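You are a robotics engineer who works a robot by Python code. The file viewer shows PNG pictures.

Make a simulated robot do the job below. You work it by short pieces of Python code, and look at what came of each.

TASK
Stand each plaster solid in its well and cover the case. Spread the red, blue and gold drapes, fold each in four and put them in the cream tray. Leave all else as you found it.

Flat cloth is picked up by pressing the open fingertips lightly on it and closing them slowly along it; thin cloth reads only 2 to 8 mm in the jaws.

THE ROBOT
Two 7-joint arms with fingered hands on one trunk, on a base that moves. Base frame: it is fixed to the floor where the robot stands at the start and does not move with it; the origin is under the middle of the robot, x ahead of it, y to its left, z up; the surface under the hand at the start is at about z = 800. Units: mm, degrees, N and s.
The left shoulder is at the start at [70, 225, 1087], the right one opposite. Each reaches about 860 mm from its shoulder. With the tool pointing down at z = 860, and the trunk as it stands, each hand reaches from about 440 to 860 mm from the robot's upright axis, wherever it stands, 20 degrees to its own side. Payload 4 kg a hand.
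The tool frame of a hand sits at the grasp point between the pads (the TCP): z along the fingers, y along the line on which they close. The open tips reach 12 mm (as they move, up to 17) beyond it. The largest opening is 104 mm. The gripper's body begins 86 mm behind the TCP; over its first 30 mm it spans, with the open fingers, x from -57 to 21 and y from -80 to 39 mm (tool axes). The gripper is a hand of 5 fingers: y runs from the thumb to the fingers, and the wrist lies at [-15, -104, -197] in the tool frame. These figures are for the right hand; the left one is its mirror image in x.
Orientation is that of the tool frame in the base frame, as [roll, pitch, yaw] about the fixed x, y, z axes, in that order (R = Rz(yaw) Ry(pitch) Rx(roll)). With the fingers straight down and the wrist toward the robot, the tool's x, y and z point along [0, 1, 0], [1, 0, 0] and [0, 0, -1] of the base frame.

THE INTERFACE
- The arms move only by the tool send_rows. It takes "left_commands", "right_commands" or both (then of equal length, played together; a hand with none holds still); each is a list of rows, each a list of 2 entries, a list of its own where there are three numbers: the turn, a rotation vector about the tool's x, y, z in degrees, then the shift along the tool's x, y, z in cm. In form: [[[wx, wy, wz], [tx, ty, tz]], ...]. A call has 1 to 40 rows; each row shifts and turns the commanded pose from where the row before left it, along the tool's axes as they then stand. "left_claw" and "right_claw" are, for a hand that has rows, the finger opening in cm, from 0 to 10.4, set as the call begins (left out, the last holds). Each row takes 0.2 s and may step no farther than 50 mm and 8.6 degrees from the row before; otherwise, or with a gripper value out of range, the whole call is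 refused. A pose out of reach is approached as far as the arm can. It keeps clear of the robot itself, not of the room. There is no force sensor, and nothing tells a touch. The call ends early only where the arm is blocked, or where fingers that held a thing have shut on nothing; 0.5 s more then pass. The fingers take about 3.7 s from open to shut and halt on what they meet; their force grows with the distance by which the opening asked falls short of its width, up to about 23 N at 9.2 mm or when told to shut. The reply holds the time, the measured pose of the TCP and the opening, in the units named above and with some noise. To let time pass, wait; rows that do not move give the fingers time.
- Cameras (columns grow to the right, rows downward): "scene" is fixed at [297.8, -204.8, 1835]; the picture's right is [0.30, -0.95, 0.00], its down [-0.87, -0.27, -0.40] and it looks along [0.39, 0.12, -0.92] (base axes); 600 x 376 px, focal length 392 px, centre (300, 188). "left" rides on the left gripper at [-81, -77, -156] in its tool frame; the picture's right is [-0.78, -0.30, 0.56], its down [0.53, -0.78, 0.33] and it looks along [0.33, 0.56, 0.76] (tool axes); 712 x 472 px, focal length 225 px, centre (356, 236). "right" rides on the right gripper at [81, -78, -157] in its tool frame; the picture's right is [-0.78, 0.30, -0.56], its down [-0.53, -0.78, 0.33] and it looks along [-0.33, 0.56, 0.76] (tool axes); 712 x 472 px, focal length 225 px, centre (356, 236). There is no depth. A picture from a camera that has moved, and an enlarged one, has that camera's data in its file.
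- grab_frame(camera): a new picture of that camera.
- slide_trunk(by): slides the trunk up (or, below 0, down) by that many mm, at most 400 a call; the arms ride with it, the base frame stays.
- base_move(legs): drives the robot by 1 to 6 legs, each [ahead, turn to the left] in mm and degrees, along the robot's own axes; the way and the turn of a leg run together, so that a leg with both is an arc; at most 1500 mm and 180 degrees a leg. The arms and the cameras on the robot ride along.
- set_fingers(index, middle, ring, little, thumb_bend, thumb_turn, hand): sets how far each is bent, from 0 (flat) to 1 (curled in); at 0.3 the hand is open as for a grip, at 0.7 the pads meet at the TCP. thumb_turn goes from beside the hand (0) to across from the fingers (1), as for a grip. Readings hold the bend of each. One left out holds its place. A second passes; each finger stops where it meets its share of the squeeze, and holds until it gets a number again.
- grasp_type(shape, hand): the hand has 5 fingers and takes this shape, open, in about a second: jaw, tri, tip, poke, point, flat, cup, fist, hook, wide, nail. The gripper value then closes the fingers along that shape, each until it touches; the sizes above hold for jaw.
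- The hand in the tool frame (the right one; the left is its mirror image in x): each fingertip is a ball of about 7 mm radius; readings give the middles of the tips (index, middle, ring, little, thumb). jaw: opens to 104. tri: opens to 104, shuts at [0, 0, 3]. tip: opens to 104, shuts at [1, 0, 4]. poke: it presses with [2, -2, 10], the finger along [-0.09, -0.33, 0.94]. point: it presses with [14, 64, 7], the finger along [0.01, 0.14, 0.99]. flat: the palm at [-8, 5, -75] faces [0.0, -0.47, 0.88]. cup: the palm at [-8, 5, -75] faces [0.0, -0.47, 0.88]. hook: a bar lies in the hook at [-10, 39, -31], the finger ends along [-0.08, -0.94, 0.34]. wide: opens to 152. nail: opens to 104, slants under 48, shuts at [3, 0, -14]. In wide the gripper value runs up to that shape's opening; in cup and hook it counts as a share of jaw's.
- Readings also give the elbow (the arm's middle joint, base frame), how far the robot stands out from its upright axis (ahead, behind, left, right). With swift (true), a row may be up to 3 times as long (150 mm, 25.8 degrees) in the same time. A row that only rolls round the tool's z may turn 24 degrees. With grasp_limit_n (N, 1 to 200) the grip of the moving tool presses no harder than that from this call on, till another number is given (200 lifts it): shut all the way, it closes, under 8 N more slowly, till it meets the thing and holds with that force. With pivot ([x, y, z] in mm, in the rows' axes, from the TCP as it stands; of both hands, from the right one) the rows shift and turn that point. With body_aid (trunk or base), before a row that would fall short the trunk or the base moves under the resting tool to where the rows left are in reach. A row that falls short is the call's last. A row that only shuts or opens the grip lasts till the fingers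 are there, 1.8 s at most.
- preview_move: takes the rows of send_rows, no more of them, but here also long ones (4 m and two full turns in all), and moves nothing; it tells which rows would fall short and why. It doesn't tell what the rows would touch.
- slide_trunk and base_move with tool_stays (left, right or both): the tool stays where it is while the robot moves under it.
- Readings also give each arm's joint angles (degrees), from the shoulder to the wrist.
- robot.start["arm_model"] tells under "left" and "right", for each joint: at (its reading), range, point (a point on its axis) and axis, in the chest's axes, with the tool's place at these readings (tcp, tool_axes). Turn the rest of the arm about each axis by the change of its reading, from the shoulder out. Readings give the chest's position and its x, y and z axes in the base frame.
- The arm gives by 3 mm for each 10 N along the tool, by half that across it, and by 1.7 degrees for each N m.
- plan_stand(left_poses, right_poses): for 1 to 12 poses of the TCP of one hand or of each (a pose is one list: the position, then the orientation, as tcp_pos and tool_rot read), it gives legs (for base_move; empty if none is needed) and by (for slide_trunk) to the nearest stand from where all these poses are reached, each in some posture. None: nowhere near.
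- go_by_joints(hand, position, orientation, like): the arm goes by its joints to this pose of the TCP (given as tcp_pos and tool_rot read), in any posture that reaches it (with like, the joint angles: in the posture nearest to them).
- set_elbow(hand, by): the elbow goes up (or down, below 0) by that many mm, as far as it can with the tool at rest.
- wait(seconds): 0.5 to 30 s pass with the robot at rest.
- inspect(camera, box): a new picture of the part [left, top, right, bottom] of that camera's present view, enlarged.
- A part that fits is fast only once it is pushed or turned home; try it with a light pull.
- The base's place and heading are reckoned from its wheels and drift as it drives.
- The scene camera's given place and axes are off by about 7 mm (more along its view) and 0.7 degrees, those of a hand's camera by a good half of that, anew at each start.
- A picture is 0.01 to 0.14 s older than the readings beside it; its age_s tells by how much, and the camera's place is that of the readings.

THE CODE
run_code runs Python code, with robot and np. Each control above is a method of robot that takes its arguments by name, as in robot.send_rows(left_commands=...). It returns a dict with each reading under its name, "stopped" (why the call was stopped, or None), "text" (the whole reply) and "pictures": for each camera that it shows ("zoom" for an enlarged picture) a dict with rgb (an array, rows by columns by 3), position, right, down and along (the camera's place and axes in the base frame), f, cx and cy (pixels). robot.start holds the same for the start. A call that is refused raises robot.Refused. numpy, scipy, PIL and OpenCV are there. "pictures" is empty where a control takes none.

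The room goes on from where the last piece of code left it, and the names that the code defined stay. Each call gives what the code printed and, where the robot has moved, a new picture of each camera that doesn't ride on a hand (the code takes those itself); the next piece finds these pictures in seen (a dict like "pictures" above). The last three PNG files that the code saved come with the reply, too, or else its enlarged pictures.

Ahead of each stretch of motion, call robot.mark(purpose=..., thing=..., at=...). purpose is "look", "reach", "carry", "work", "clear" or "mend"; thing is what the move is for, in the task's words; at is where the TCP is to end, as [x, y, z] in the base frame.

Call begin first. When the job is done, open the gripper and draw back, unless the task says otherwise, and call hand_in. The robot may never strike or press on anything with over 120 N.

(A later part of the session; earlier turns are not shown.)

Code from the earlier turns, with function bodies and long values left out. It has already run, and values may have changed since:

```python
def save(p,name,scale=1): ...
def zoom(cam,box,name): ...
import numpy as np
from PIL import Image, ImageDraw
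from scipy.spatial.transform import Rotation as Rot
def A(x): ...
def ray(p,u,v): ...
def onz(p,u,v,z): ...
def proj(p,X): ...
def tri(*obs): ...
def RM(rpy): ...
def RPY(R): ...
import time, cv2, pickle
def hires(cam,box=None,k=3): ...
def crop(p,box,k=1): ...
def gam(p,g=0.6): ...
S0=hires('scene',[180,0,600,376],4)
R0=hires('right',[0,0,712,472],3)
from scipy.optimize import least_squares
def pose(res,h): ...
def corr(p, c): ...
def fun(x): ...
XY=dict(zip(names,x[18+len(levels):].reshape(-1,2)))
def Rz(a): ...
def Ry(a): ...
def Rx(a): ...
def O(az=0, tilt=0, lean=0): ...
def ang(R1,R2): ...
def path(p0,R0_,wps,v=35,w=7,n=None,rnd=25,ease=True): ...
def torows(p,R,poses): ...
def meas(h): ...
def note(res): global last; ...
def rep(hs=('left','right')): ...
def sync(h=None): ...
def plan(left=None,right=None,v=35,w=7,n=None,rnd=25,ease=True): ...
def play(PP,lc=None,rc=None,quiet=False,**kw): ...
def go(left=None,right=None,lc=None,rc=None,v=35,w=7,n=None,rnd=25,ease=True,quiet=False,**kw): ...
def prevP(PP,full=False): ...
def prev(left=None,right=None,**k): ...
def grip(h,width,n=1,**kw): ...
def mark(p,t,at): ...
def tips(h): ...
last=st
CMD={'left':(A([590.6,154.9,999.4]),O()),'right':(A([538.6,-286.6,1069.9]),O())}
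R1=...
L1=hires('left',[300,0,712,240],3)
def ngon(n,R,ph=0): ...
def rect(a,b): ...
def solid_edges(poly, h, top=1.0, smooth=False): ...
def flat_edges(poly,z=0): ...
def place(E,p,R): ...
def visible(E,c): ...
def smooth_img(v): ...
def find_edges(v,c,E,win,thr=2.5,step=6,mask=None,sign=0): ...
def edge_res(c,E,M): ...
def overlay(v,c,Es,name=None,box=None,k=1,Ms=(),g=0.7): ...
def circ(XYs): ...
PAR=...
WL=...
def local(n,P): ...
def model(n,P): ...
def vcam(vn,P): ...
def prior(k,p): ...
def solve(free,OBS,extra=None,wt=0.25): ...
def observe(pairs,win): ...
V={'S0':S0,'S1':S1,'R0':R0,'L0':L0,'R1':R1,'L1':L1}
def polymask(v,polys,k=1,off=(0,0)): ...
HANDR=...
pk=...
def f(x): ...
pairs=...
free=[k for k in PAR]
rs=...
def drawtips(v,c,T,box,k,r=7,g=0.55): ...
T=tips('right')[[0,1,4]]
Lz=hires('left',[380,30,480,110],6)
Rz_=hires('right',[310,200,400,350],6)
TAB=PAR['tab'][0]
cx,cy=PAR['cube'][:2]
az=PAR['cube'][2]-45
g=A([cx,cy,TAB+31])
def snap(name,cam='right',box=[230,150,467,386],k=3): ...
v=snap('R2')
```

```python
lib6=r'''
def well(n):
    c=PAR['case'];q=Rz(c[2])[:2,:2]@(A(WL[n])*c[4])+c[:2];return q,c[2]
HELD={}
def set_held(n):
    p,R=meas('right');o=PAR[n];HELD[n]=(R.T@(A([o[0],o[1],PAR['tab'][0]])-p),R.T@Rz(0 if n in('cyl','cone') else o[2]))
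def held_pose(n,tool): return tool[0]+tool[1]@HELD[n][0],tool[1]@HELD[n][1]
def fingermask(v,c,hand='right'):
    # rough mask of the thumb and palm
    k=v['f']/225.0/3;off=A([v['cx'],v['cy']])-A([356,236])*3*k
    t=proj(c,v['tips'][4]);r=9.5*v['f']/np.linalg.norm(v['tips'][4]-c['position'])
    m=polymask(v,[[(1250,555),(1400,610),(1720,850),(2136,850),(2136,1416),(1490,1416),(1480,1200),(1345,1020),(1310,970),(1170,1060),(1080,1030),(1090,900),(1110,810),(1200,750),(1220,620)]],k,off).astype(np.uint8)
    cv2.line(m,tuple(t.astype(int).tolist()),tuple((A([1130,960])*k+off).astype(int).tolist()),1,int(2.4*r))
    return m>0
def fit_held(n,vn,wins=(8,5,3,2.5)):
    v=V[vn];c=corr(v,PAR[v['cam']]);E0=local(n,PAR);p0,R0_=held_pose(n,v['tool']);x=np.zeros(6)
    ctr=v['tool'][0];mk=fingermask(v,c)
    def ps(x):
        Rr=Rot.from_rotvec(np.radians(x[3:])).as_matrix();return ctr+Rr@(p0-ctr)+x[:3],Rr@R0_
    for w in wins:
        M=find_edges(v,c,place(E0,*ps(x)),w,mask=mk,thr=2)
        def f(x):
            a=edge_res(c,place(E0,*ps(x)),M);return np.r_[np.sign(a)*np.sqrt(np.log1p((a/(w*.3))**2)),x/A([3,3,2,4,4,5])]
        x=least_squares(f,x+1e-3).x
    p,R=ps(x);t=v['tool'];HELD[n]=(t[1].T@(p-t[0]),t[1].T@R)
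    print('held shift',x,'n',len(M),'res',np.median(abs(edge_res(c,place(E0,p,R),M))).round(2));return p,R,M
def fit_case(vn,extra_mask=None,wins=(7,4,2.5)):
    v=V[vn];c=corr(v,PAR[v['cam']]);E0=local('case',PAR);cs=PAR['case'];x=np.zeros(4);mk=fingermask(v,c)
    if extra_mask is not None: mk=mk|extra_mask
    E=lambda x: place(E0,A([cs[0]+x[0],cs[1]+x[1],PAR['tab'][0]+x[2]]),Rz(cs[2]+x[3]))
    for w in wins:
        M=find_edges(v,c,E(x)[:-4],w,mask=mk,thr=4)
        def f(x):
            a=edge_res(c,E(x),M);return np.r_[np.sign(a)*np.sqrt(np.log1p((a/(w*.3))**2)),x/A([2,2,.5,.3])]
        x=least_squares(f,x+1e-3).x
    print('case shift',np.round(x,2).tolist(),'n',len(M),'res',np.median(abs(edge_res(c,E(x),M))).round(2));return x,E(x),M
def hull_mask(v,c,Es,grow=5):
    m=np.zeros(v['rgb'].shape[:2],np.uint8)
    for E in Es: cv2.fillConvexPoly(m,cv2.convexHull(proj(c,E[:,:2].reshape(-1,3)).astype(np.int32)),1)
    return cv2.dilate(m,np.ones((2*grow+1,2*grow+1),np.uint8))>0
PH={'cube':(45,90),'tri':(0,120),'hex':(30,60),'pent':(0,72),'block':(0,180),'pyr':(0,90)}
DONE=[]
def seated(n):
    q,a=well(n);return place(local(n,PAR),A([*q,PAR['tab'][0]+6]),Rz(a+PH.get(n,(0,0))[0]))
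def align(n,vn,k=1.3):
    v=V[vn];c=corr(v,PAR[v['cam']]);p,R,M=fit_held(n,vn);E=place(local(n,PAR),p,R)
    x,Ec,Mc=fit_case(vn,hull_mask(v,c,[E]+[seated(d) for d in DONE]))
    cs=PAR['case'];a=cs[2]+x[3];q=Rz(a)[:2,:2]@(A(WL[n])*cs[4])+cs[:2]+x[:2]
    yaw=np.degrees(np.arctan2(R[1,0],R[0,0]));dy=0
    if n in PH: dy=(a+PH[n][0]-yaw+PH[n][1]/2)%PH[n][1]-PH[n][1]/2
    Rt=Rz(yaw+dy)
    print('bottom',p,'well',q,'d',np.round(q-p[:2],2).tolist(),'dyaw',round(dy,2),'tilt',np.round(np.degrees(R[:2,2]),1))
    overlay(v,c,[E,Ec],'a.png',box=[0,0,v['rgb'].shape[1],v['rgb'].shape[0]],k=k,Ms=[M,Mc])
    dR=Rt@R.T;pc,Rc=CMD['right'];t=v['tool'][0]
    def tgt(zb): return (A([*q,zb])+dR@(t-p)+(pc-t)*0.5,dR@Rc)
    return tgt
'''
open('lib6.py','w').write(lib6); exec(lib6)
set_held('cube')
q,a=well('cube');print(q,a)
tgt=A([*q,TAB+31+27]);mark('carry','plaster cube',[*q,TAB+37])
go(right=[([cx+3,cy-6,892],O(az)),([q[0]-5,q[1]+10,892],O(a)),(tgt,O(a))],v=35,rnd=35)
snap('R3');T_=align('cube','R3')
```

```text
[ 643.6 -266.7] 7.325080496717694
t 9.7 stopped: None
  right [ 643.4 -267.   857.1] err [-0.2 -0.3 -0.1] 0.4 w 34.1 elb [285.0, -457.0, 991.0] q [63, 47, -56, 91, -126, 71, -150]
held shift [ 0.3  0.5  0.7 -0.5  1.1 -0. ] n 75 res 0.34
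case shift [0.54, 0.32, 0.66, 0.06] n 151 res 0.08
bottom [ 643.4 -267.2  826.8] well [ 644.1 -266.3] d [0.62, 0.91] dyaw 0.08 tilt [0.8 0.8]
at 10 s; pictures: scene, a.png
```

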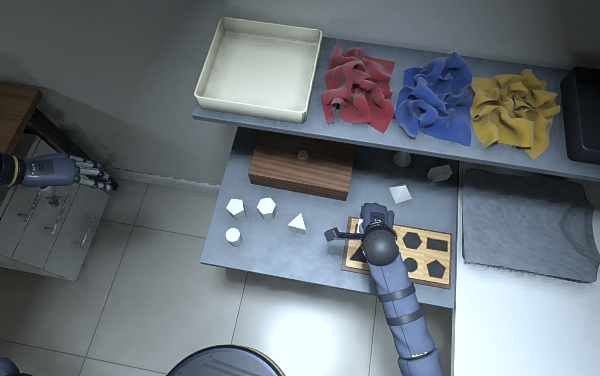

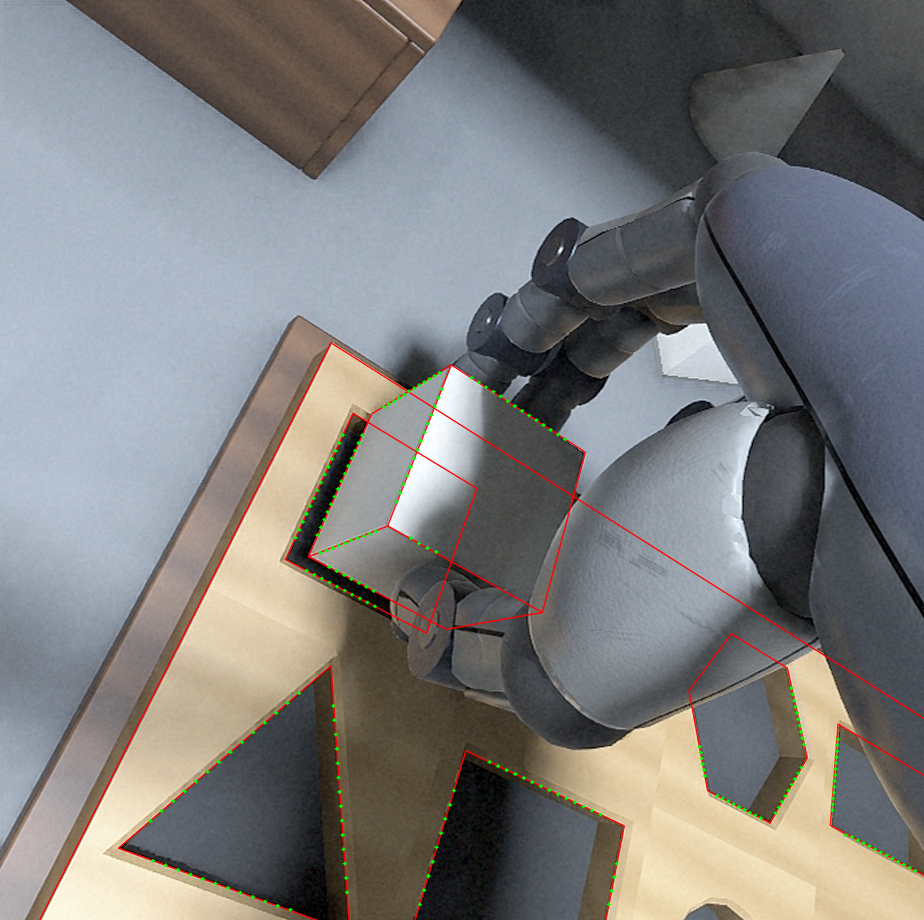

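```python
v=V['R3'];c=crop(corr(v,PAR['right']),[0,0,711,708],1.3)
E=model('case',PAR)
for u in [(331,850),(322,750),(590,850),(580,900)]:
    o,d=ray(c,*u);best=None
    for i in range(4,11):
        a,b=E[i,:2];n=np.cross(b-a,[0,0,1]);n/=np.linalg.norm(n);X=o+d*((a+[.5,.3,0]-o)@n)/(d@n);s_=(X-a)@(b-a)/((b-a)@(b-a))
        if 0<s_<1 and 795<X[2]<820: print(u,i,X)
mark('carry','plaster cube',T_(805.8)[0])
go(right=[T_(821),T_(806)],v=7,rnd=3)
snap('R4');T_=align('cube','R4')
```

```text
(331, 850) 6 [ 578.5 -293.7  811.3]
(322, 750) 6 [ 594.3 -281.7  809.9]
(590, 850) 9 [ 609.3 -363.6  806.8]
(580, 900) 9 [ 597.9 -365.   807. ]
t 10.9 stopped: None
  right [ 644.  -266.6  837.7] err [ 0.3 -0.2  1.4] 0.2 w 34.2 elb [279.0, -459.0, 982.0] q [60, 48, -56, 91, -127, 67, -150]
held shift [ 1.4 -0.8 -1.6 -1.5 -1.3  0.4] n 73 res 0.15
case shift [0.71, 0.29, 0.47, 0.04] n 93 res 0.09
bottom [ 646.6 -267.9  805.9] well [ 644.3 -266.4] d [-2.34, 1.53] dyaw -0.38 tilt [-1.5  1.3]
at 11 s; pictures: scene, a.png
```

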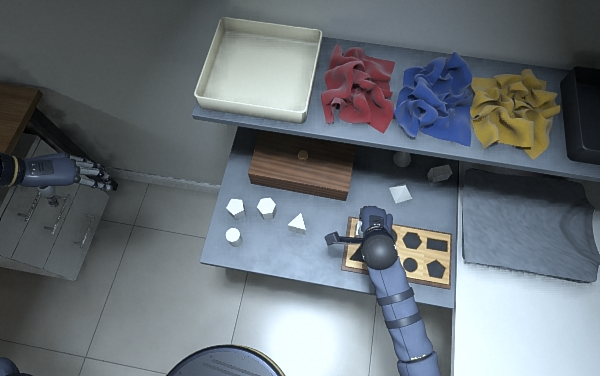

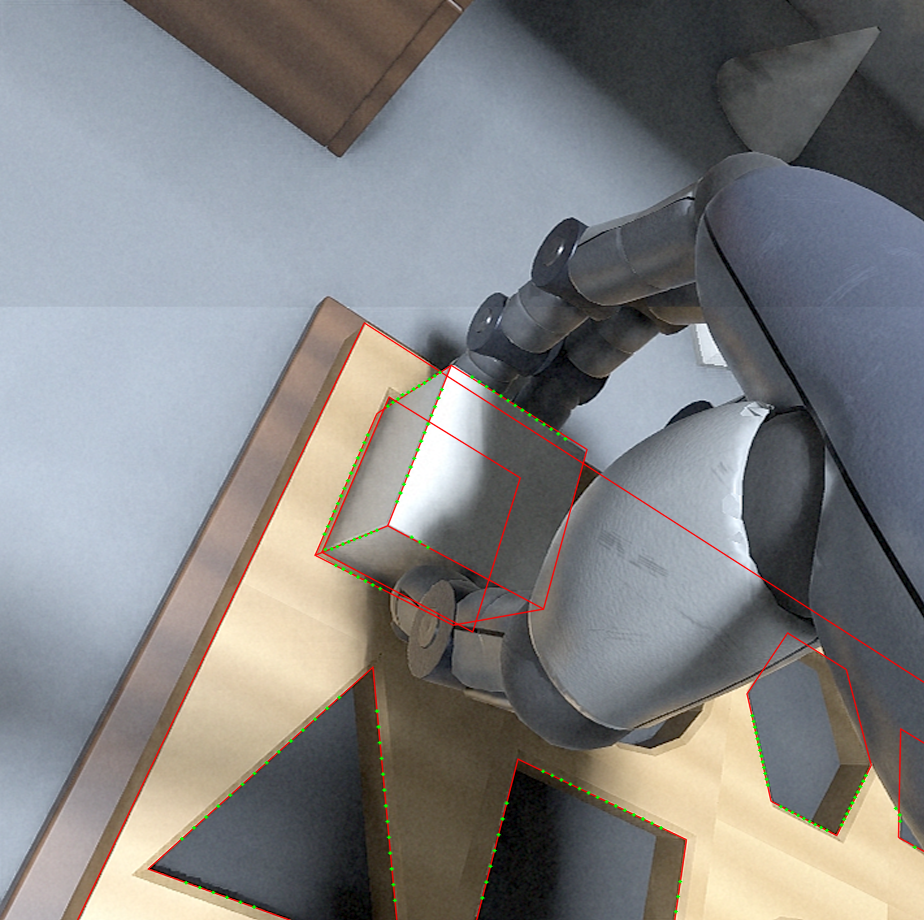

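```python
FLOOR=807.2
PAR['case'][:2]+=[.6,.3];PAR['case'][3]+=.5
def seated(n):
    q,a=well(n);return place(local(n,PAR),A([*q,FLOOR]),Rz(a+PH.get(n,(0,0))[0]))
def release(n,name,w):
    p,R=CMD['right'];mark('clear',name,p+[0,0,40]);grip('right',w);DONE.append(n)
def gpose(n,az,fwd,below,lat=-0.6):
    o=PAR[n];h=o[{'cyl':3,'block':5,'cone':3}.get(n,4)]
    return A([o[0],o[1],TAB+h-below+4])+Rz(az)@A([fwd,lat,0]),O(az)
release('cube','plaster cube',47)
p,R=CMD['right']
g,Rg=gpose('tri',PAR['tri'][2],2.6,10);mark('reach','triangular plaster prism',g)
go(right=[([p[0],p[1],890],R),([g[0],g[1],895],Rg),(g+[0,0,18],Rg)],v=35,rnd=25,rc=50)
v=snap('R5');overlay(v,vcam('R5',PAR),[model('tri',PAR),model('hex',PAR)],'a.png',box=[100,100,600,600],k=1.5);
S=hires('scene',[340,205,460,290],5);overlay(S,corr(S,PAR['scene']),[seated('cube')],'b.png',box=[0,0,600,425]);
```

```text
t 12.4 stopped: None
  right [ 643.6 -266.5  836.2] err [-0.1 -0.1 -0.1] 0.2 w 46.7 elb [279.0, -459.0, 982.0] q [60, 48, -56, 91, -127, 67, -150]
  tips [[8.6, 30.4, 4.8], [-9.3, 30.0, 4.4], [-25.1, -7.1, -58.1], [-37.5, -7.9, -61.7], [0.6, -30.7, 2.9]]
t 14.9 stopped: None
  right [609.9 -97.  859.9] err [-0.4  0.1 -0.8] 0.4 w 49.6 elb [346.0, -370.0, 978.0] q [67, 29, -64, 98, -140, 86, -124]
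at 15 s; pictures: scene, a.png, b.png
```

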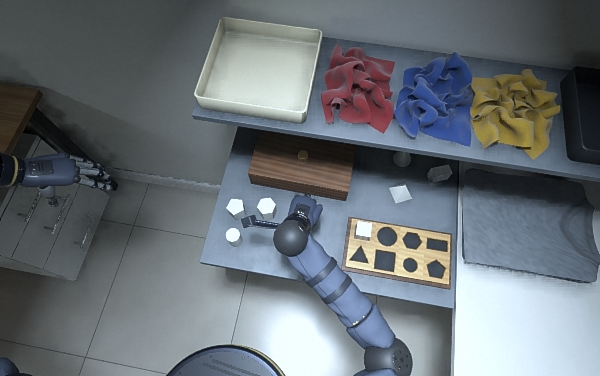

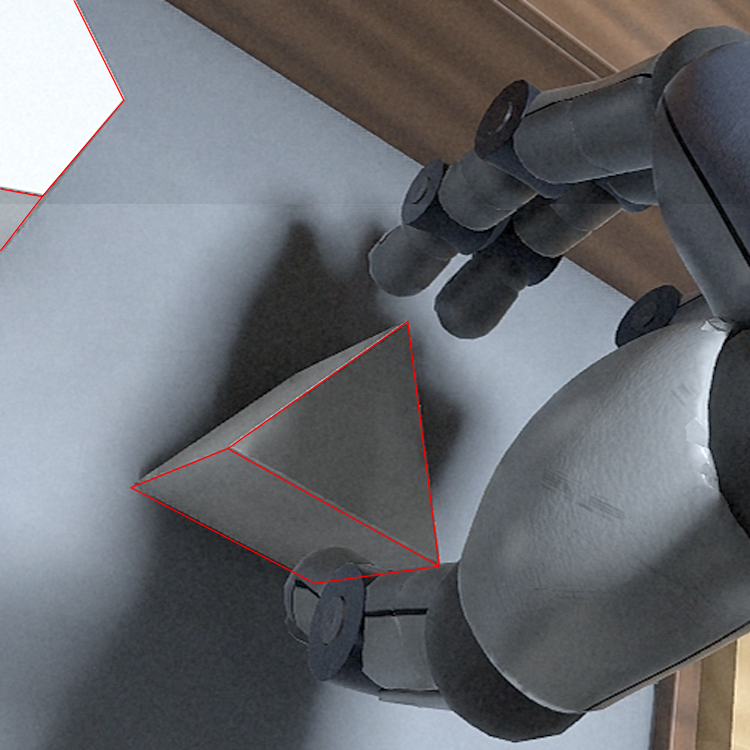

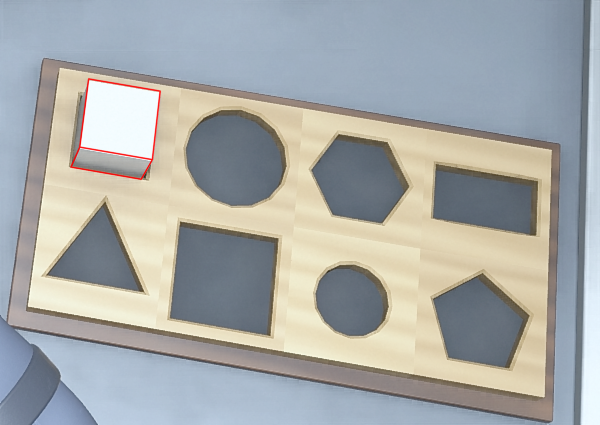

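```python
g,Rg=gpose('tri',PAR['tri'][2],2.2,9,-0.4)
go(right=[(g,Rg)],v=10)
grip('right',22,grasp_limit_n=9)
set_held('tri');v=snap('R6');p,R,M=fit_held('tri','R6');overlay(v,vcam('R6',PAR),[place(local('tri',PAR),p,R)],'a.png',box=[100,100,600,600],k=1.5,Ms=[M]);print(p,RPY(R))
```

```text
t 16.0 stopped: None
  right [609.6 -97.1 843.5] err [-0.3 -0.2 -0.2] 0.3 w 49.6 elb [343.0, -371.0, 971.0] q [65, 29, -65, 98, -141, 84, -124]
t 17.1 stopped: None
  right [609.6 -97.2 843.3] err [-0.3 -0.3 -0.4] 0.3 w 27.8 elb [343.0, -371.0, 971.0] q [65, 29, -65, 98, -141, 84, -124]
  tips [[9.1, 21.7, 4.5], [-9.1, 20.5, 3.3], [-24.7, -7.1, -59.9], [-36.1, -8.1, -65.0], [-0.1, -22.1, 3.3]]
held shift [ 0.4 -0.4  0.5  0.  -0.5 -1.8] n 48 res 0.31
[608.5 -96.9 799.7] [ 0.  -0.5  0.3]
at 17 s; pictures: scene, a.png
```

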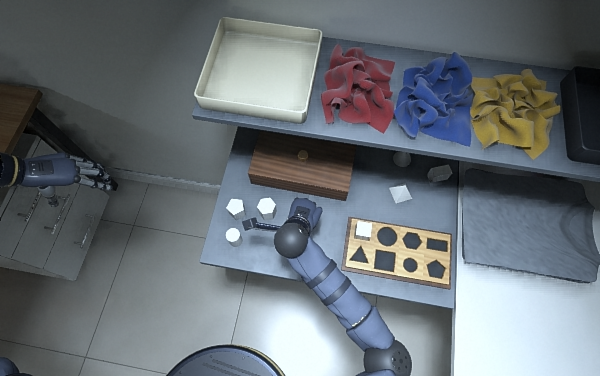

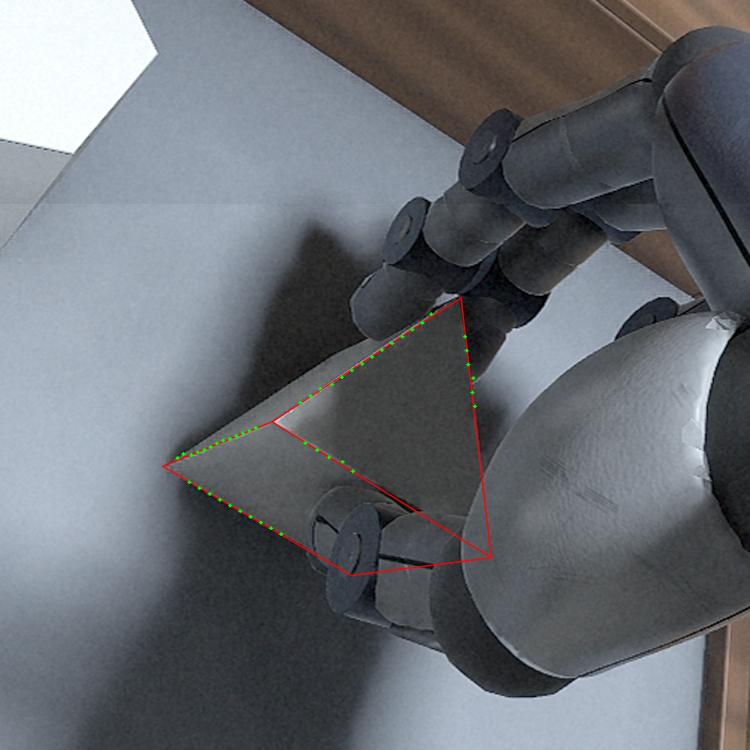

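```python
def visible(E,c):
    d=A(c['position'])-(E[:,0]+E[:,1])/2;d/=np.linalg.norm(d,axis=1)[:,None]
    return (np.maximum((d*E[:,2]).sum(1),(d*E[:,3]).sum(1))>0.05)
def over(n,zb,turn=None):
    # tool pose that puts held solid n upright over its well, bottom at zb
    q,a=well(n);hp,hR=HELD[n]
    Rt=O(a);Ro=Rt@hR;yaw=np.degrees(np.arctan2(Ro[1,0],Ro[0,0]));dy=0
    if n in PH: dy=(a+PH[n][0]-yaw+PH[n][1]/2)%PH[n][1]-PH[n][1]/2
    Rt=Rz(yaw+dy)@hR.T
    return A([*q,zb])-Rt@hp,Rt
p,R=CMD['right'];t,Rt=over('tri',828);mark('carry','triangular plaster prism',over('tri',FLOOR)[0])
go(right=[(p+[-3,-3,50],R),(t+[-5,8,22],Rt),(t,Rt)],v=35,rnd=30)
snap('R7');T_=align('tri','R7',1.0)
```

```text
t 19.4 stopped: None
  right [ 580.1 -275.6  871. ] err [-0.1 -0.8 -0.6] 0.1 w 27.4 elb [243.0, -493.0, 1000.0] q [60, 57, -54, 105, -122, 73, -147]
held shift [ 0.  -0.1  0.2  0.8  0.5  1.9] n 75 res 0.15
case shift [-0.45, -0.48, -0.19, 0.2] n 70 res 0.2
bottom [ 578.2 -274.9  827.6] well [ 578.  -275.4] d [-0.23, -0.47] dyaw -1.58 tilt [ 0.5 -0.9]
at 19 s; pictures: scene, a.png
```

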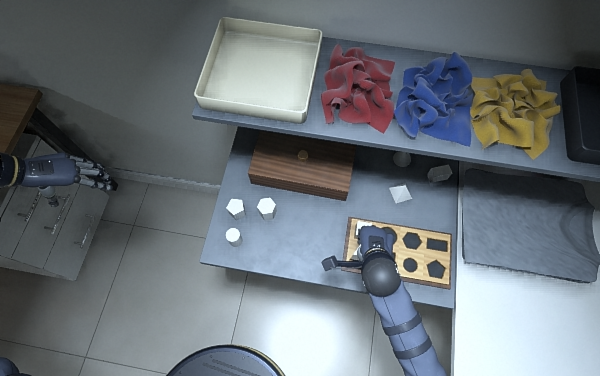

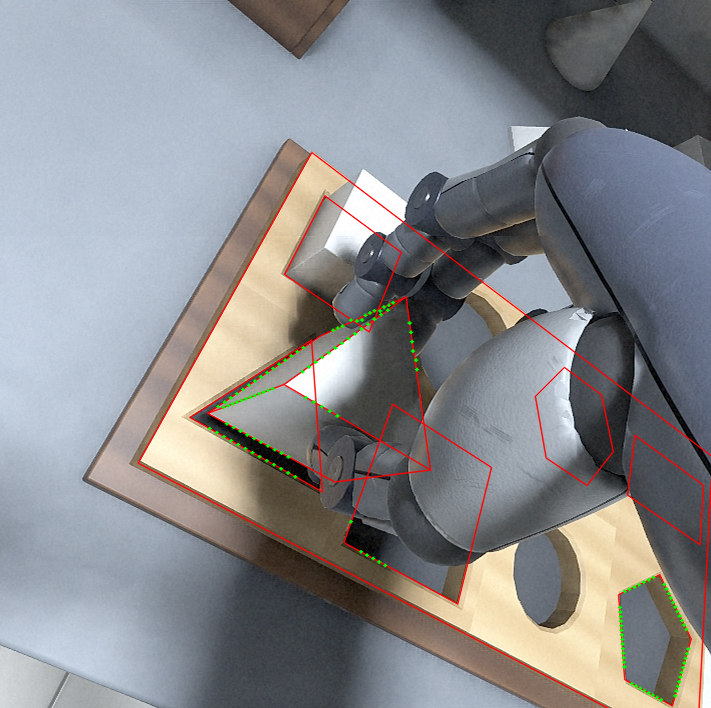

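```python
def check(n,vn,k=1.3):
    v=snap(vn);overlay(v,vcam(vn,PAR),[seated(n)],'a.png',box=[100,100,600,600],k=k)
go(right=[T_(821),T_(FLOOR)],v=7,rnd=3);check('tri','R8')
```

```text
t 20.7 stopped: None
  right [ 579.6 -275.2  851.2] err [ 0.1 -0.2  0.3] 0.4 w 27.4 elb [242.0, -492.0, 993.0] q [58, 57, -55, 106, -127, 72, -144]
at 21 s; pictures: scene, a.png
```

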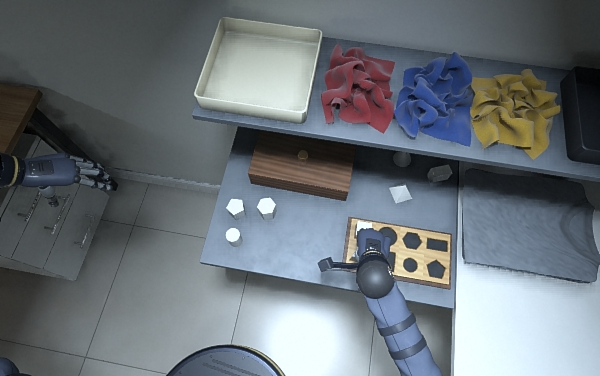

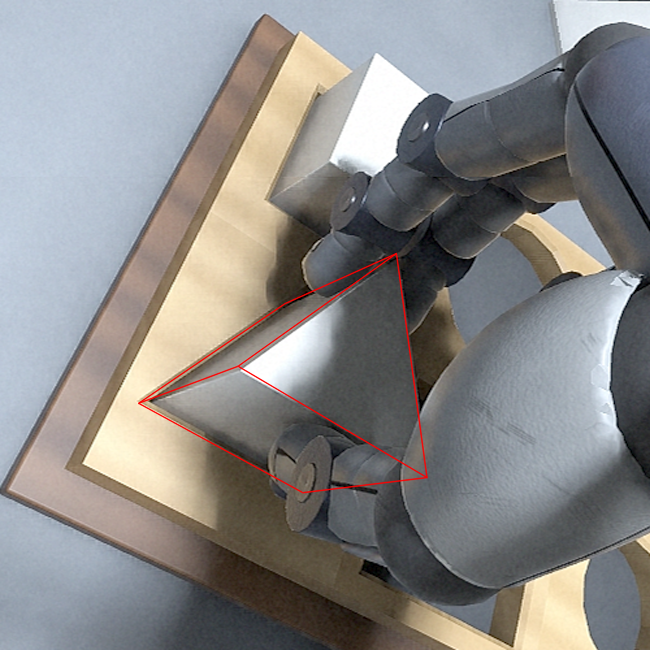

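```python
release('tri','triangular plaster prism',41)
p,R=CMD['right']
g,Rg=gpose('cyl',-5,-0.85,10,-0.4);mark('reach','plaster cylinder',g)
W=[([p[0],p[1],895],R),([g[0],g[1],900],Rg),(g+[0,0,25],Rg)]
if prev(right=W+[(g,Rg)]):
    go(right=W,v=38,rnd=25,rc=48)
    v=snap('R9');overlay(v,vcam('R9',PAR),[model('cyl',PAR),model('pent',PAR)],'a.png',box=[100,100,600,600],k=1.3);
```

```text
t 22.2 stopped: None
  right [ 579.5 -275.2  851.1] err [-0.  -0.2  0.2] 0.4 w 41.5 elb [242.0, -492.0, 993.0] q [58, 57, -55, 106, -127, 72, -144]
  tips [[8.2, 28.1, 3.4], [-8.9, 27.9, 3.7], [-24.9, -6.6, -58.0], [-36.4, -7.7, -62.9], [0.1, -29.4, 3.0]]
preview 15 rows: every row is in reach
t 25.3 stopped: None
  right [522.9  53.5 873.1] err [ 0.8  0.2 -0.6] 0.3 w 46.3 elb [396.0, -261.0, 1042.0] q [82, 10, -84, 100, -134, 97, -90]
at 25 s; pictures: scene, a.png
```

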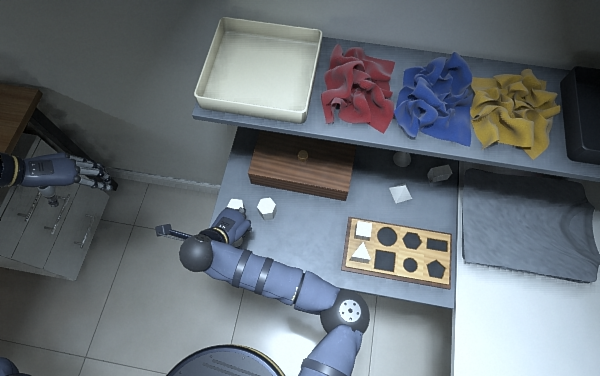

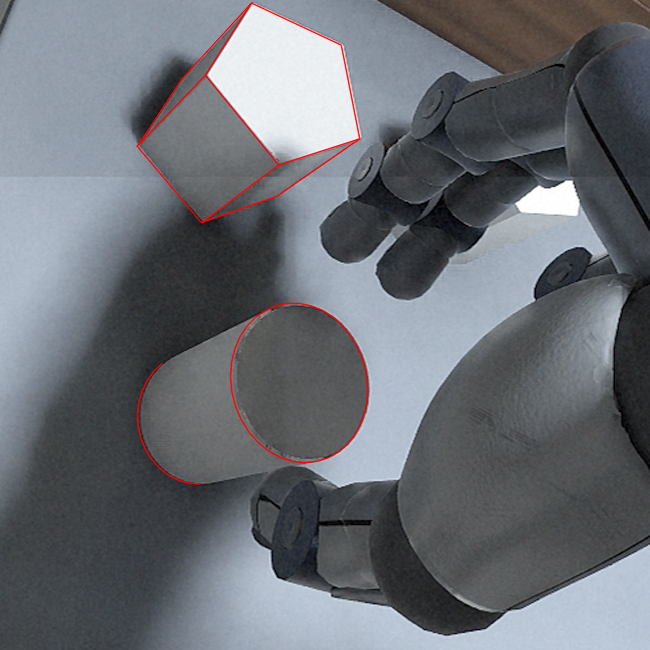

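```python
def pick_carry(n,name,g,Rg,w,vn,lim=9,zc=876):
    go(right=[(g,Rg)],v=12,quiet=True)
    grip('right',w,grasp_limit_n=lim)
    if last['right_width']<w+2: print('NO GRIP');return None
    set_held(n);snap(vn+'g');fit_held(n,vn+'g')
    p,R=CMD['right'];t,Rt=over(n,828);mark('carry',name,over(n,FLOOR)[0])
    go(right=[(p+[0,0,zc-TAB],R),(t+[0,0,zc-828],Rt),(t,Rt)],v=38,rnd=18)
    snap(vn);return align(n,vn,1.0)
T_=pick_carry('cyl','plaster cylinder',g,Rg,23,'R10')
```

```text
t 27.9 stopped: None
  right [522.2  53.  847.5] err [ 0.1 -0.3 -1.2] 0.3 w 31.9 elb [393.0, -262.0, 1030.0] q [80, 10, -86, 100, -137, 95, -89]
  tips [[8.1, 23.8, 4.4], [-8.5, 22.6, 4.1], [-25.0, -7.0, -59.4], [-36.9, -8.4, -66.5], [0.3, -21.9, 3.4]]
held shift [ 2.1 -0.6  0.2 -1.1  0.4  2. ] n 39 res 0.13
t 32.1 stopped: None
  right [ 593.2 -406.8  875.4] err [ 0.3 -0.4 -0.6] 0.2 w 29.8 elb [194.0, -530.0, 1065.0] q [77, 71, -76, 92, -103, 55, -164]
held shift [-0.2 -0.4 -0.8  0.1 -1.   0.2] n 42 res 0.08
case shift [-0.36, 0.06, -0.45, 0.19] n 97 res 0.14
bottom [ 596.5 -406.5  826.6] well [ 595.4 -405.8] d [-1.17, 0.76] dyaw 0 tilt [-0.9 -0. ]
at 32 s; pictures: scene, a.png
```

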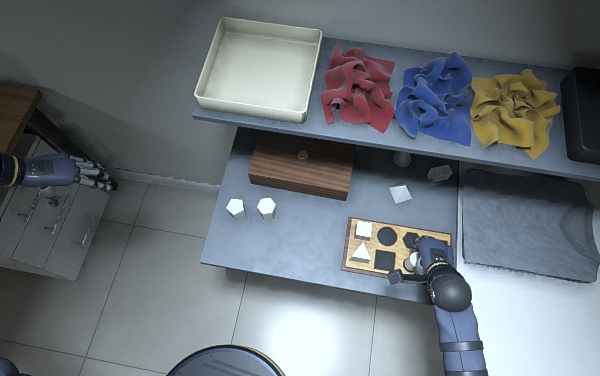

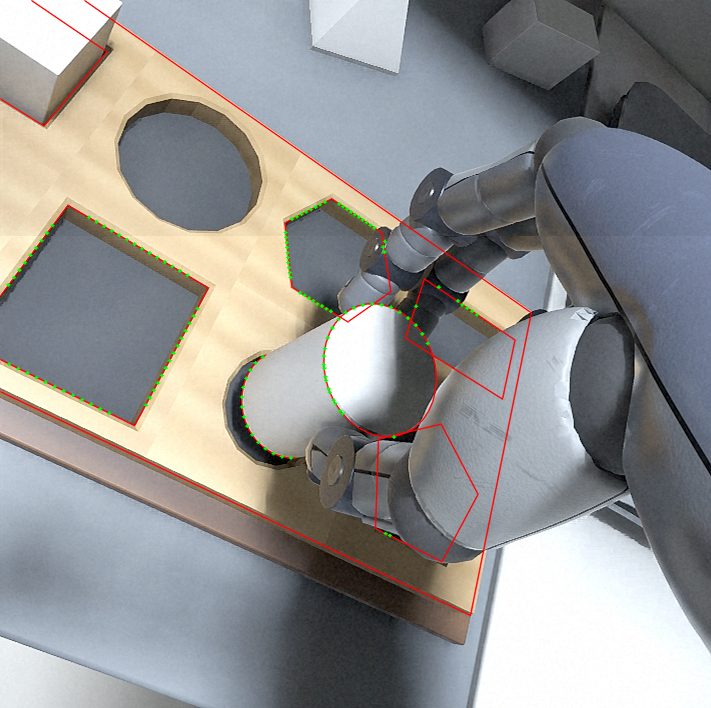

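```python
go(right=[T_(821),T_(FLOOR)],v=7,rnd=3);check('cyl','R11')
```

```text
t 33.4 stopped: None
  right [ 593.5 -406.3  855.8] err [ 0.9 -0.5 -0.5] 0.3 w 29.8 elb [197.0, -529.0, 1060.0] q [76, 70, -77, 92, -104, 54, -163]
at 33 s; pictures: scene, a.png
```

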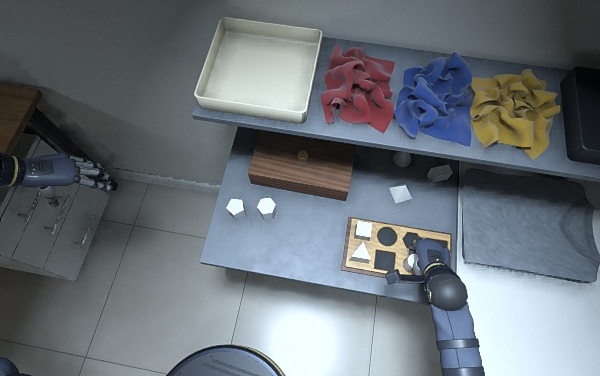

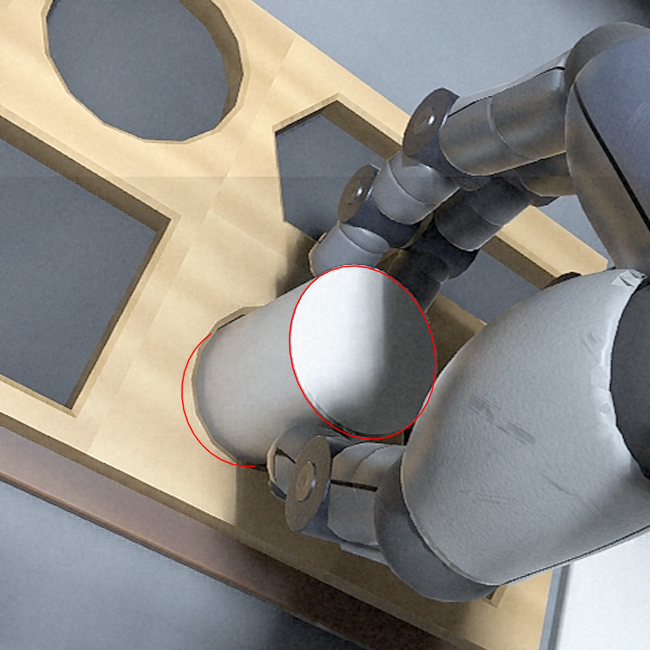

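```python
release('cyl','plaster cylinder',43)
p,R=CMD['right']
g,Rg=gpose('hex',PAR['hex'][2]+150,0,9,-0.2);mark('reach','hexagonal plaster prism',g)
W=[([p[0],p[1],900],R),([g[0],g[1],902],Rg),(g+[0,0,25],Rg)]
if prev(right=W+[(g,Rg)]):
    go(right=W,v=38,rnd=25,rc=55)
    v=snap('R12');overlay(v,vcam('R12',PAR),[model('hex',PAR),model('pent',PAR)],'a.png',box=[100,100,600,600],k=1.3);
```

```text
t 34.8 stopped: None
  right [ 593.4 -406.3  856.2] err [ 0.8 -0.5 -0.1] 0.3 w 41.9 elb [197.0, -529.0, 1060.0] q [76, 70, -77, 92, -104, 54, -163]
  tips [[9.3, 27.8, 3.9], [-8.6, 28.8, 3.6], [-24.9, -7.3, -56.3], [-36.6, -7.7, -64.0], [-0.2, -30.2, 2.5]]
preview 17 rows: every row is in reach
t 38.3 stopped: None
  right [625.4  -2.7 872.5] err [ 0.4 -0.1 -1.4] 0.5 w 54.4 elb [382.0, -329.0, 1054.0] q [84, 22, -84, 86, -120, 65, -138]
at 38 s; pictures: scene, a.png
```

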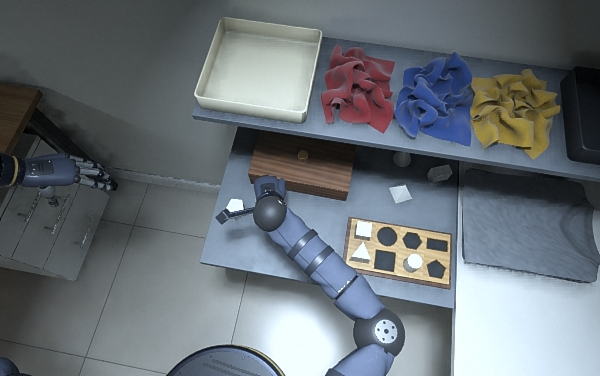

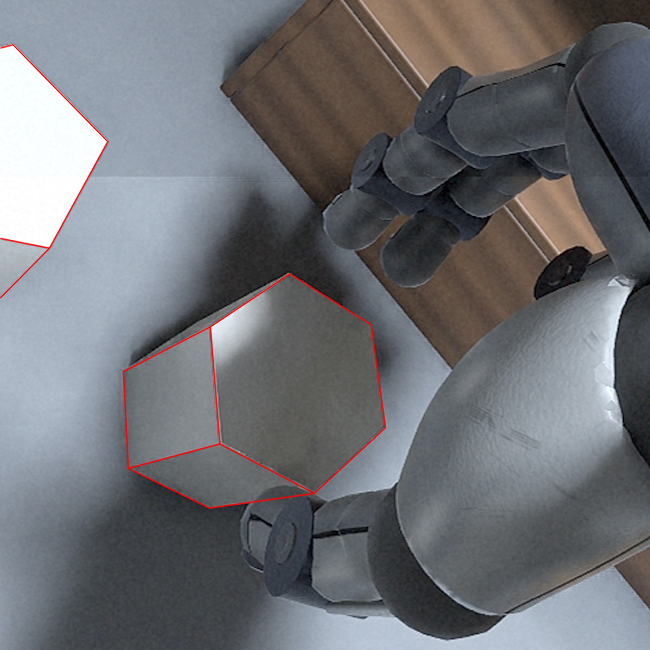

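```python
T_=pick_carry('hex','hexagonal plaster prism',g,Rg,32,'R13')
```

```text
t 41.0 stopped: None
  right [624.9  -2.9 847.5] err [-0.1 -0.3 -1.4] 0.4 w 38.5 elb [381.0, -329.0, 1042.0] q [81, 22, -85, 85, -122, 63, -138]
  tips [[7.7, 26.7, 4.5], [-8.7, 25.8, 4.1], [-25.0, -7.2, -60.8], [-36.2, -7.0, -67.0], [-0.6, -27.7, 2.9]]
held shift [ 0.2  0.3 -0.2 -0.   0.3 -0.1] n 93 res 0.3
t 44.6 stopped: None
  right [ 661.5 -398.4  875.7] err [ 0.9 -0.5 -0.8] 0.3 w 38.5 elb [258.0, -496.0, 1058.0] q [80, 58, -76, 76, -104, 57, -168]
held shift [-0.1 -0.3  0.2 -0.3  0.6  0.2] n 96 res 0.11
case shift [-0.45, 0.01, -0.21, 0.19] n 85 res 0.12
bottom [ 661.3 -398.6  827.4] well [ 660.7 -397.2] d [-0.56, 1.36] dyaw 0.15 tilt [0.7 0.6]
at 45 s; pictures: scene, a.png
```

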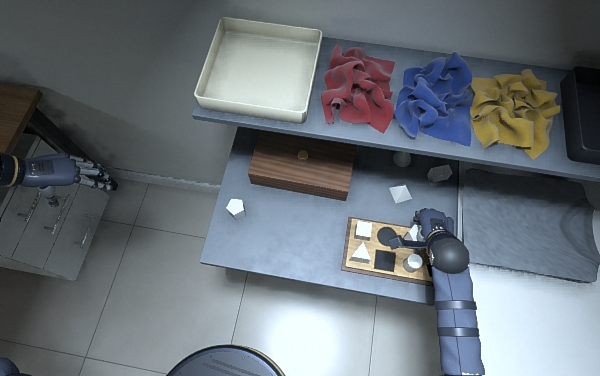

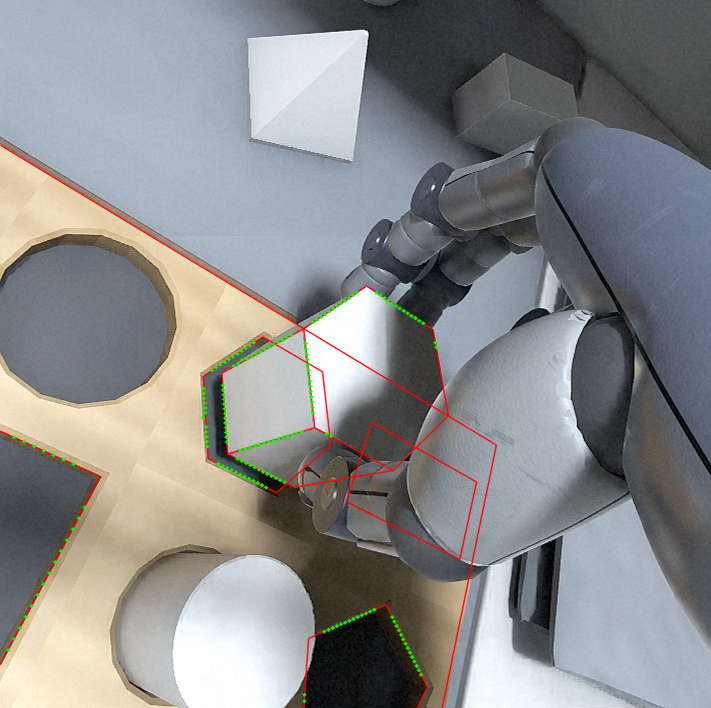

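```python
go(right=[T_(821),T_(FLOOR)],v=7,rnd=3);check('hex','R14')
```

```text
t 45.9 stopped: None
  right [ 660.8 -397.9  855.7] err [ 0.8 -0.6 -0.2] 0.3 w 38.5 elb [254.0, -497.0, 1050.0] q [77, 59, -77, 76, -104, 54, -168]
at 46 s; pictures: scene, a.png
```

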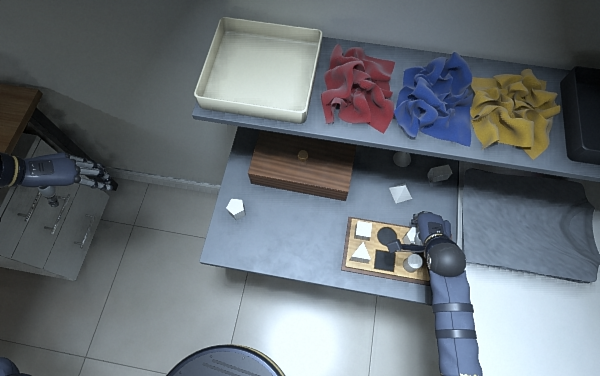

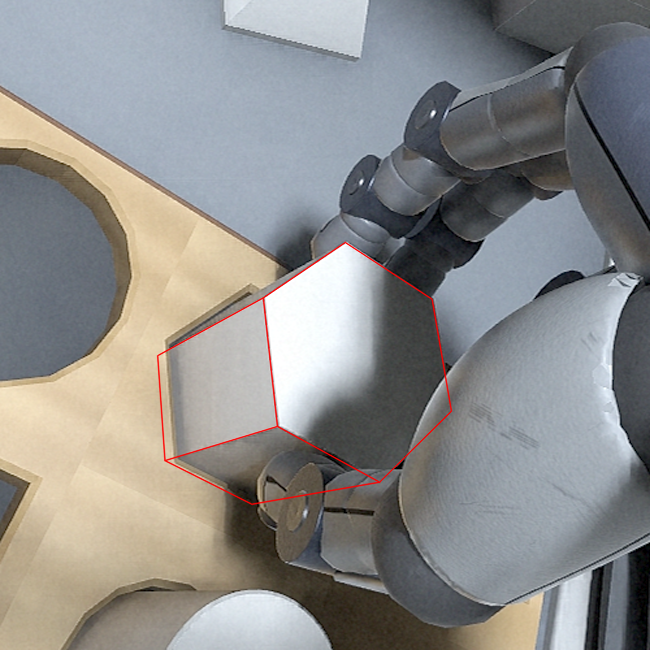

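```python
release('hex','hexagonal plaster prism',50)
p,R=CMD['right']
g,Rg=gpose('pent',PAR['pent'][2]+144,0,9,0);mark('reach','pentagonal plaster prism',g)
W=[([p[0],p[1],900],R),([g[0],g[1],896],Rg),(g+[0,0,25],Rg)]
q,a=well('pent')
if prev(right=W+[(g,Rg),(g+[0,0,77],Rg),([*q,920],O(a)),([*q,850],O(a))]):
    go(right=W,v=38,rnd=25,rc=54)
    v=snap('R15');overlay(v,vcam('R15',PAR),[model('pent',PAR)],'a.png',box=[100,100,600,600],k=1.3);
```

```text
t 47.2 stopped: None
  right [ 660.3 -397.9  855.5] err [ 0.3 -0.6 -0.4] 0.3 w 49.7 elb [254.0, -497.0, 1050.0] q [77, 59, -77, 77, -104, 54, -168]
  tips [[9.3, 31.8, 4.7], [-8.5, 31.8, 3.9], [-24.8, -5.8, -57.3], [-36.9, -6.9, -66.4], [-1.6, -32.7, 3.6]]
preview 39 rows: right hand would fall short: row 35, 36 (row 35: joint 7 at its end (1 is at the shoulder); short by 8.0 mm and 0.0 degrees; another posture of the arm reaches the last pose; with body_aid the robot looks for a place from which the rows are in reach)
at 47 s; pictures: scene
```

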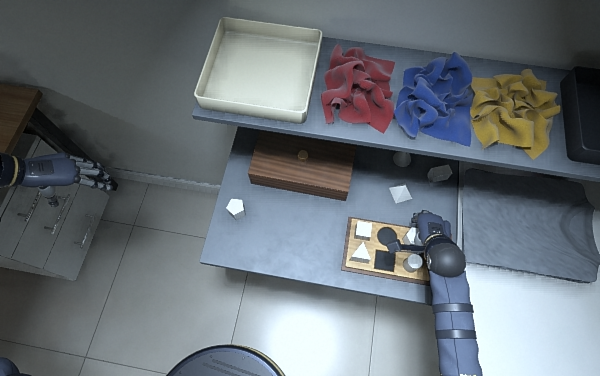

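```python
go(right=W,v=38,rnd=25,rc=54)
v=snap('R15');overlay(v,vcam('R15',PAR),[model('pent',PAR)],'a.png',box=[100,100,600,600],k=1.3);
lib7=r'''
AM=robot.start['arm_model']
def chest():
    return A(last['chest position']),A(last['chest axes']).T
def fk(h,q,ch=None):
    m=AM[h];R=np.eye(3);t=np.zeros(3);pts=[]
    for i in range(7):
        p=R@A(m['point'][i])+t;ax=R@A(m['axis'][i]);pts.append(p)
        Q=Rot.from_rotvec(ax/np.linalg.norm(ax)*np.radians(q[i]-m['at'][i])).as_matrix();R=Q@R;t=Q@(t-p)+p
    c,C=ch if ch is not None else chest()
    return c+C@(R@A(m['tcp'])+t),C@R@A(m['tool_axes']).T,c+np.array(pts)@C.T
def ik(h,p,R,q0=None,elbow_z=None,ch=None,wq=0.02):
    q0=A(last[h+'_joint angles'] if q0 is None else q0);rg=A(AM[h]['range'])
    def f(q):
        P,Q,pts=fk(h,q,ch);r=[P-p,np.degrees(Rot.from_matrix(R.T@Q).as_rotvec())*3,(q-q0)*wq]
        if elbow_z is not None: r.append([(pts[3][2]-elbow_z)*.1])
        return np.concatenate(r)
    s=least_squares(f,np.clip(q0,rg[:,0]+.1,rg[:,1]-.1),bounds=(rg[:,0],rg[:,1]));P,Q,pts=fk(h,s.x,ch)
    return s.x,np.linalg.norm(P-p)+ang(Q,R),pts
'''
open('lib7.py','w').write(lib7);exec(lib7)
print(fk('right',last['right_joint angles'])[0],fk('right',last['right_joint angles'])[2][[3,5]])
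for z in (920,850):
  for ez in (940,980,1020,1060):
    qq,e,pts=ik('right',A([*q,z]),O(a),[77,59,-77,77,-104,54,-168],ez);print(z,ez,qq.round(),round(e,1),pts[3])
```

```text
t 51.1 stopped: None
  right [601.1  78.  865.3] err [ 0.4  0.1 -1.5] 0.5 w 53.3 elb [393.0, -280.0, 1045.0] q [82, 13, -83, 79, -112, 60, -158]
[600.9  77.5 865.1] [[ 393.  -279.9 1045.1]
 [ 540.3   -7.  1063.1]]
920 940 [  70.   70.  -58.   84. -104.   65. -172.] 7.8 [ 195.  -528.5 1053.3]
920 980 [  75.   71.  -65.   84. -102.   63. -172.] 7.0 [ 193.7 -530.1 1064.3]
920 1020 [  82.   72.  -75.   84.  -99.   60. -172.] 6.4 [ 192.4 -531.4 1077.3]
920 1060 [  91.   72.  -87.   84.  -96.   57. -172.] 5.8 [ 191.3 -532.  1092.7]
850 940 [  63.   70.  -61.   84. -105.   55. -172.] 6.5 [ 189.7 -528.4 1037.6]
850 980 [  69.   71.  -70.   83. -103.   53. -172.] 5.7 [ 190.2 -530.  1050. ]
850 1020 [  77.   71.  -81.   83.  -99.   50. -172.] 5.0 [ 191.3 -531.1 1064.9]
850 1060 [  88.   72.  -95.   83.  -96.   46. -172.] 4.4 [ 193.2 -531.2 1082.6]
at 51 s; pictures: scene, a.png
```

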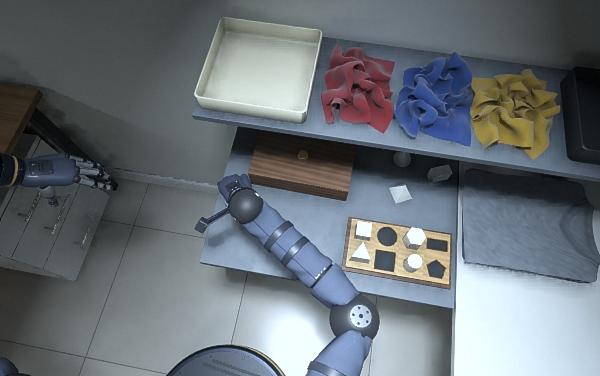

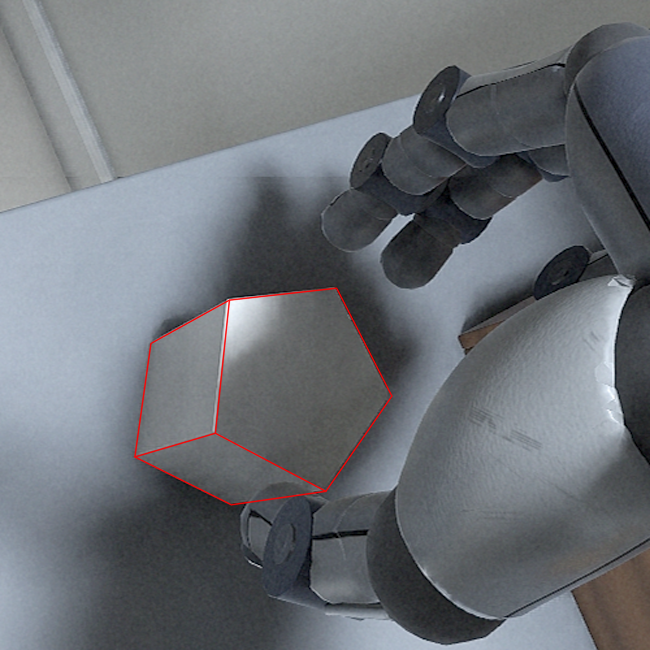

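```python
def over(n,zb,turn=0):
    q,a=well(n);hp,hR=HELD[n]
    Rt=O(a+turn);Ro=Rt@hR;yaw=np.degrees(np.arctan2(Ro[1,0],Ro[0,0]));dy=0
    if n in PH: dy=(a+PH[n][0]-yaw+PH[n][1]/2)%PH[n][1]-PH[n][1]/2
    Rt=Rz(yaw+dy)@hR.T
    return A([*q,zb])-Rt@hp,Rt
n='pent'
go(right=[(g,Rg)],v=12,quiet=True)
grip('right',29,grasp_limit_n=9)
set_held(n);snap('R16g');fit_held(n,'R16g')
p,R=CMD['right'];t,Rt=over(n,828,-72);mark('carry','pentagonal plaster prism',over(n,FLOOR,-72)[0])
W=[(p+[0,0,79],R),(t+[0,0,50],Rt),(t,Rt)]
if prev(right=W+[(t-[0,0,21],Rt)],v=38,rnd=18):
    go(right=W,v=38,rnd=18);snap('R16');T_=align(n,'R16',1.0)
```

```text
t 53.9 stopped: None
  right [601.2  78.  840.8] err [ 0.5  0.1 -1. ] 0.5 w 34.1 elb [391.0, -280.0, 1033.0] q [80, 13, -84, 79, -114, 57, -158]
  tips [[9.0, 25.2, 3.5], [-9.6, 21.8, 4.0], [-25.0, -6.4, -61.3], [-36.3, -7.1, -67.3], [0.2, -25.8, 2.9]]
held shift [ 0.1  0.4  0.1 -0.2 -0.2 -0.4] n 84 res 0.14
preview 22 rows: every row is in reach
t 58.9 stopped: None
  right [ 604.1 -472.6  868.7] err [ 0.5 -1.1 -0.7] 0.2 w 34.6 elb [255.0, -498.0, 1066.0] q [82, 59, -83, 84, -131, 90, -90]
held shift [ 0.8 -0.8 -0.4  0.   0.7 -0.2] n 88 res 0.12
case shift [-0.39, -0.85, 0.13, 0.18] n 81 res 0.14
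bottom [ 604.8 -473.2  826.9] well [ 603.9 -472.1] d [-0.88, 1.09] dyaw 0.24 tilt [0.6 0.1]
at 59 s; pictures: scene, a.png
```

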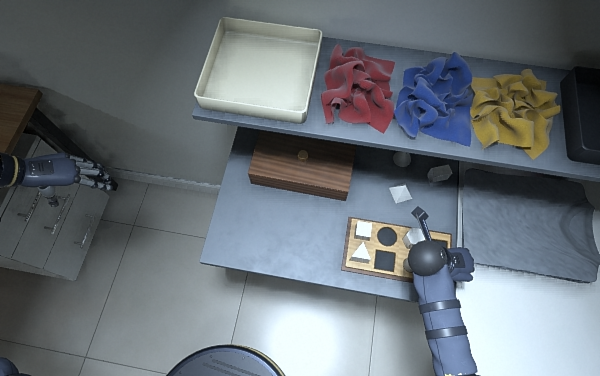

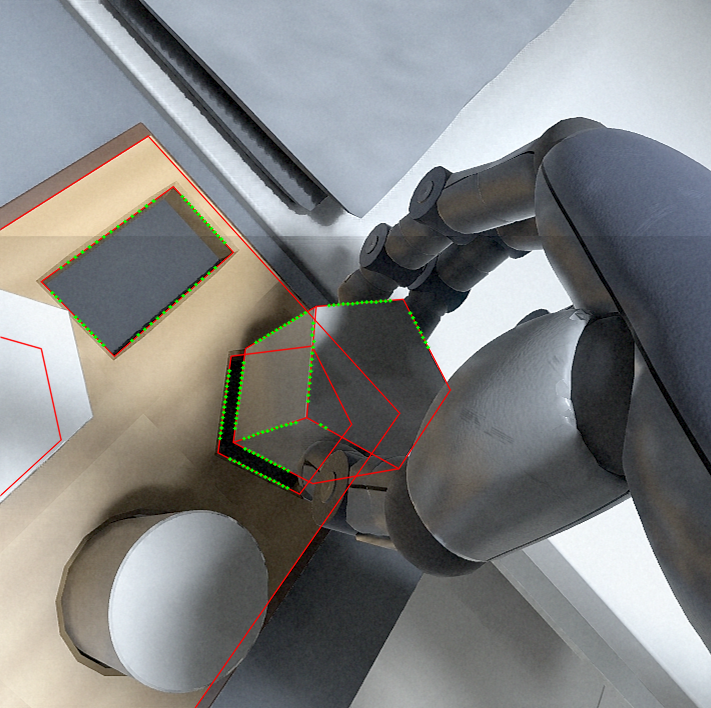

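```python
go(right=[T_(821),T_(FLOOR)],v=7,rnd=3);check('pent','R17',1.0)
Rw=hires('right',None,2);Rw['tool']=meas('right');save(gam(Rw,.7),'b.png',0.75)
Lw=hires('left',[300,0,712,200],3);Lw['tool']=meas('left');save(gam(Lw,.6),'c.png')
```

```text
t 60.1 stopped: None
  right [ 602.8 -471.4  849.1] err [ 0.3 -0.3 -0.3] 0.2 w 34.6 elb [253.0, -499.0, 1059.0] q [80, 59, -83, 85, -132, 88, -89]
at 60 s; pictures: scene, a.png, b.png, c.png
```

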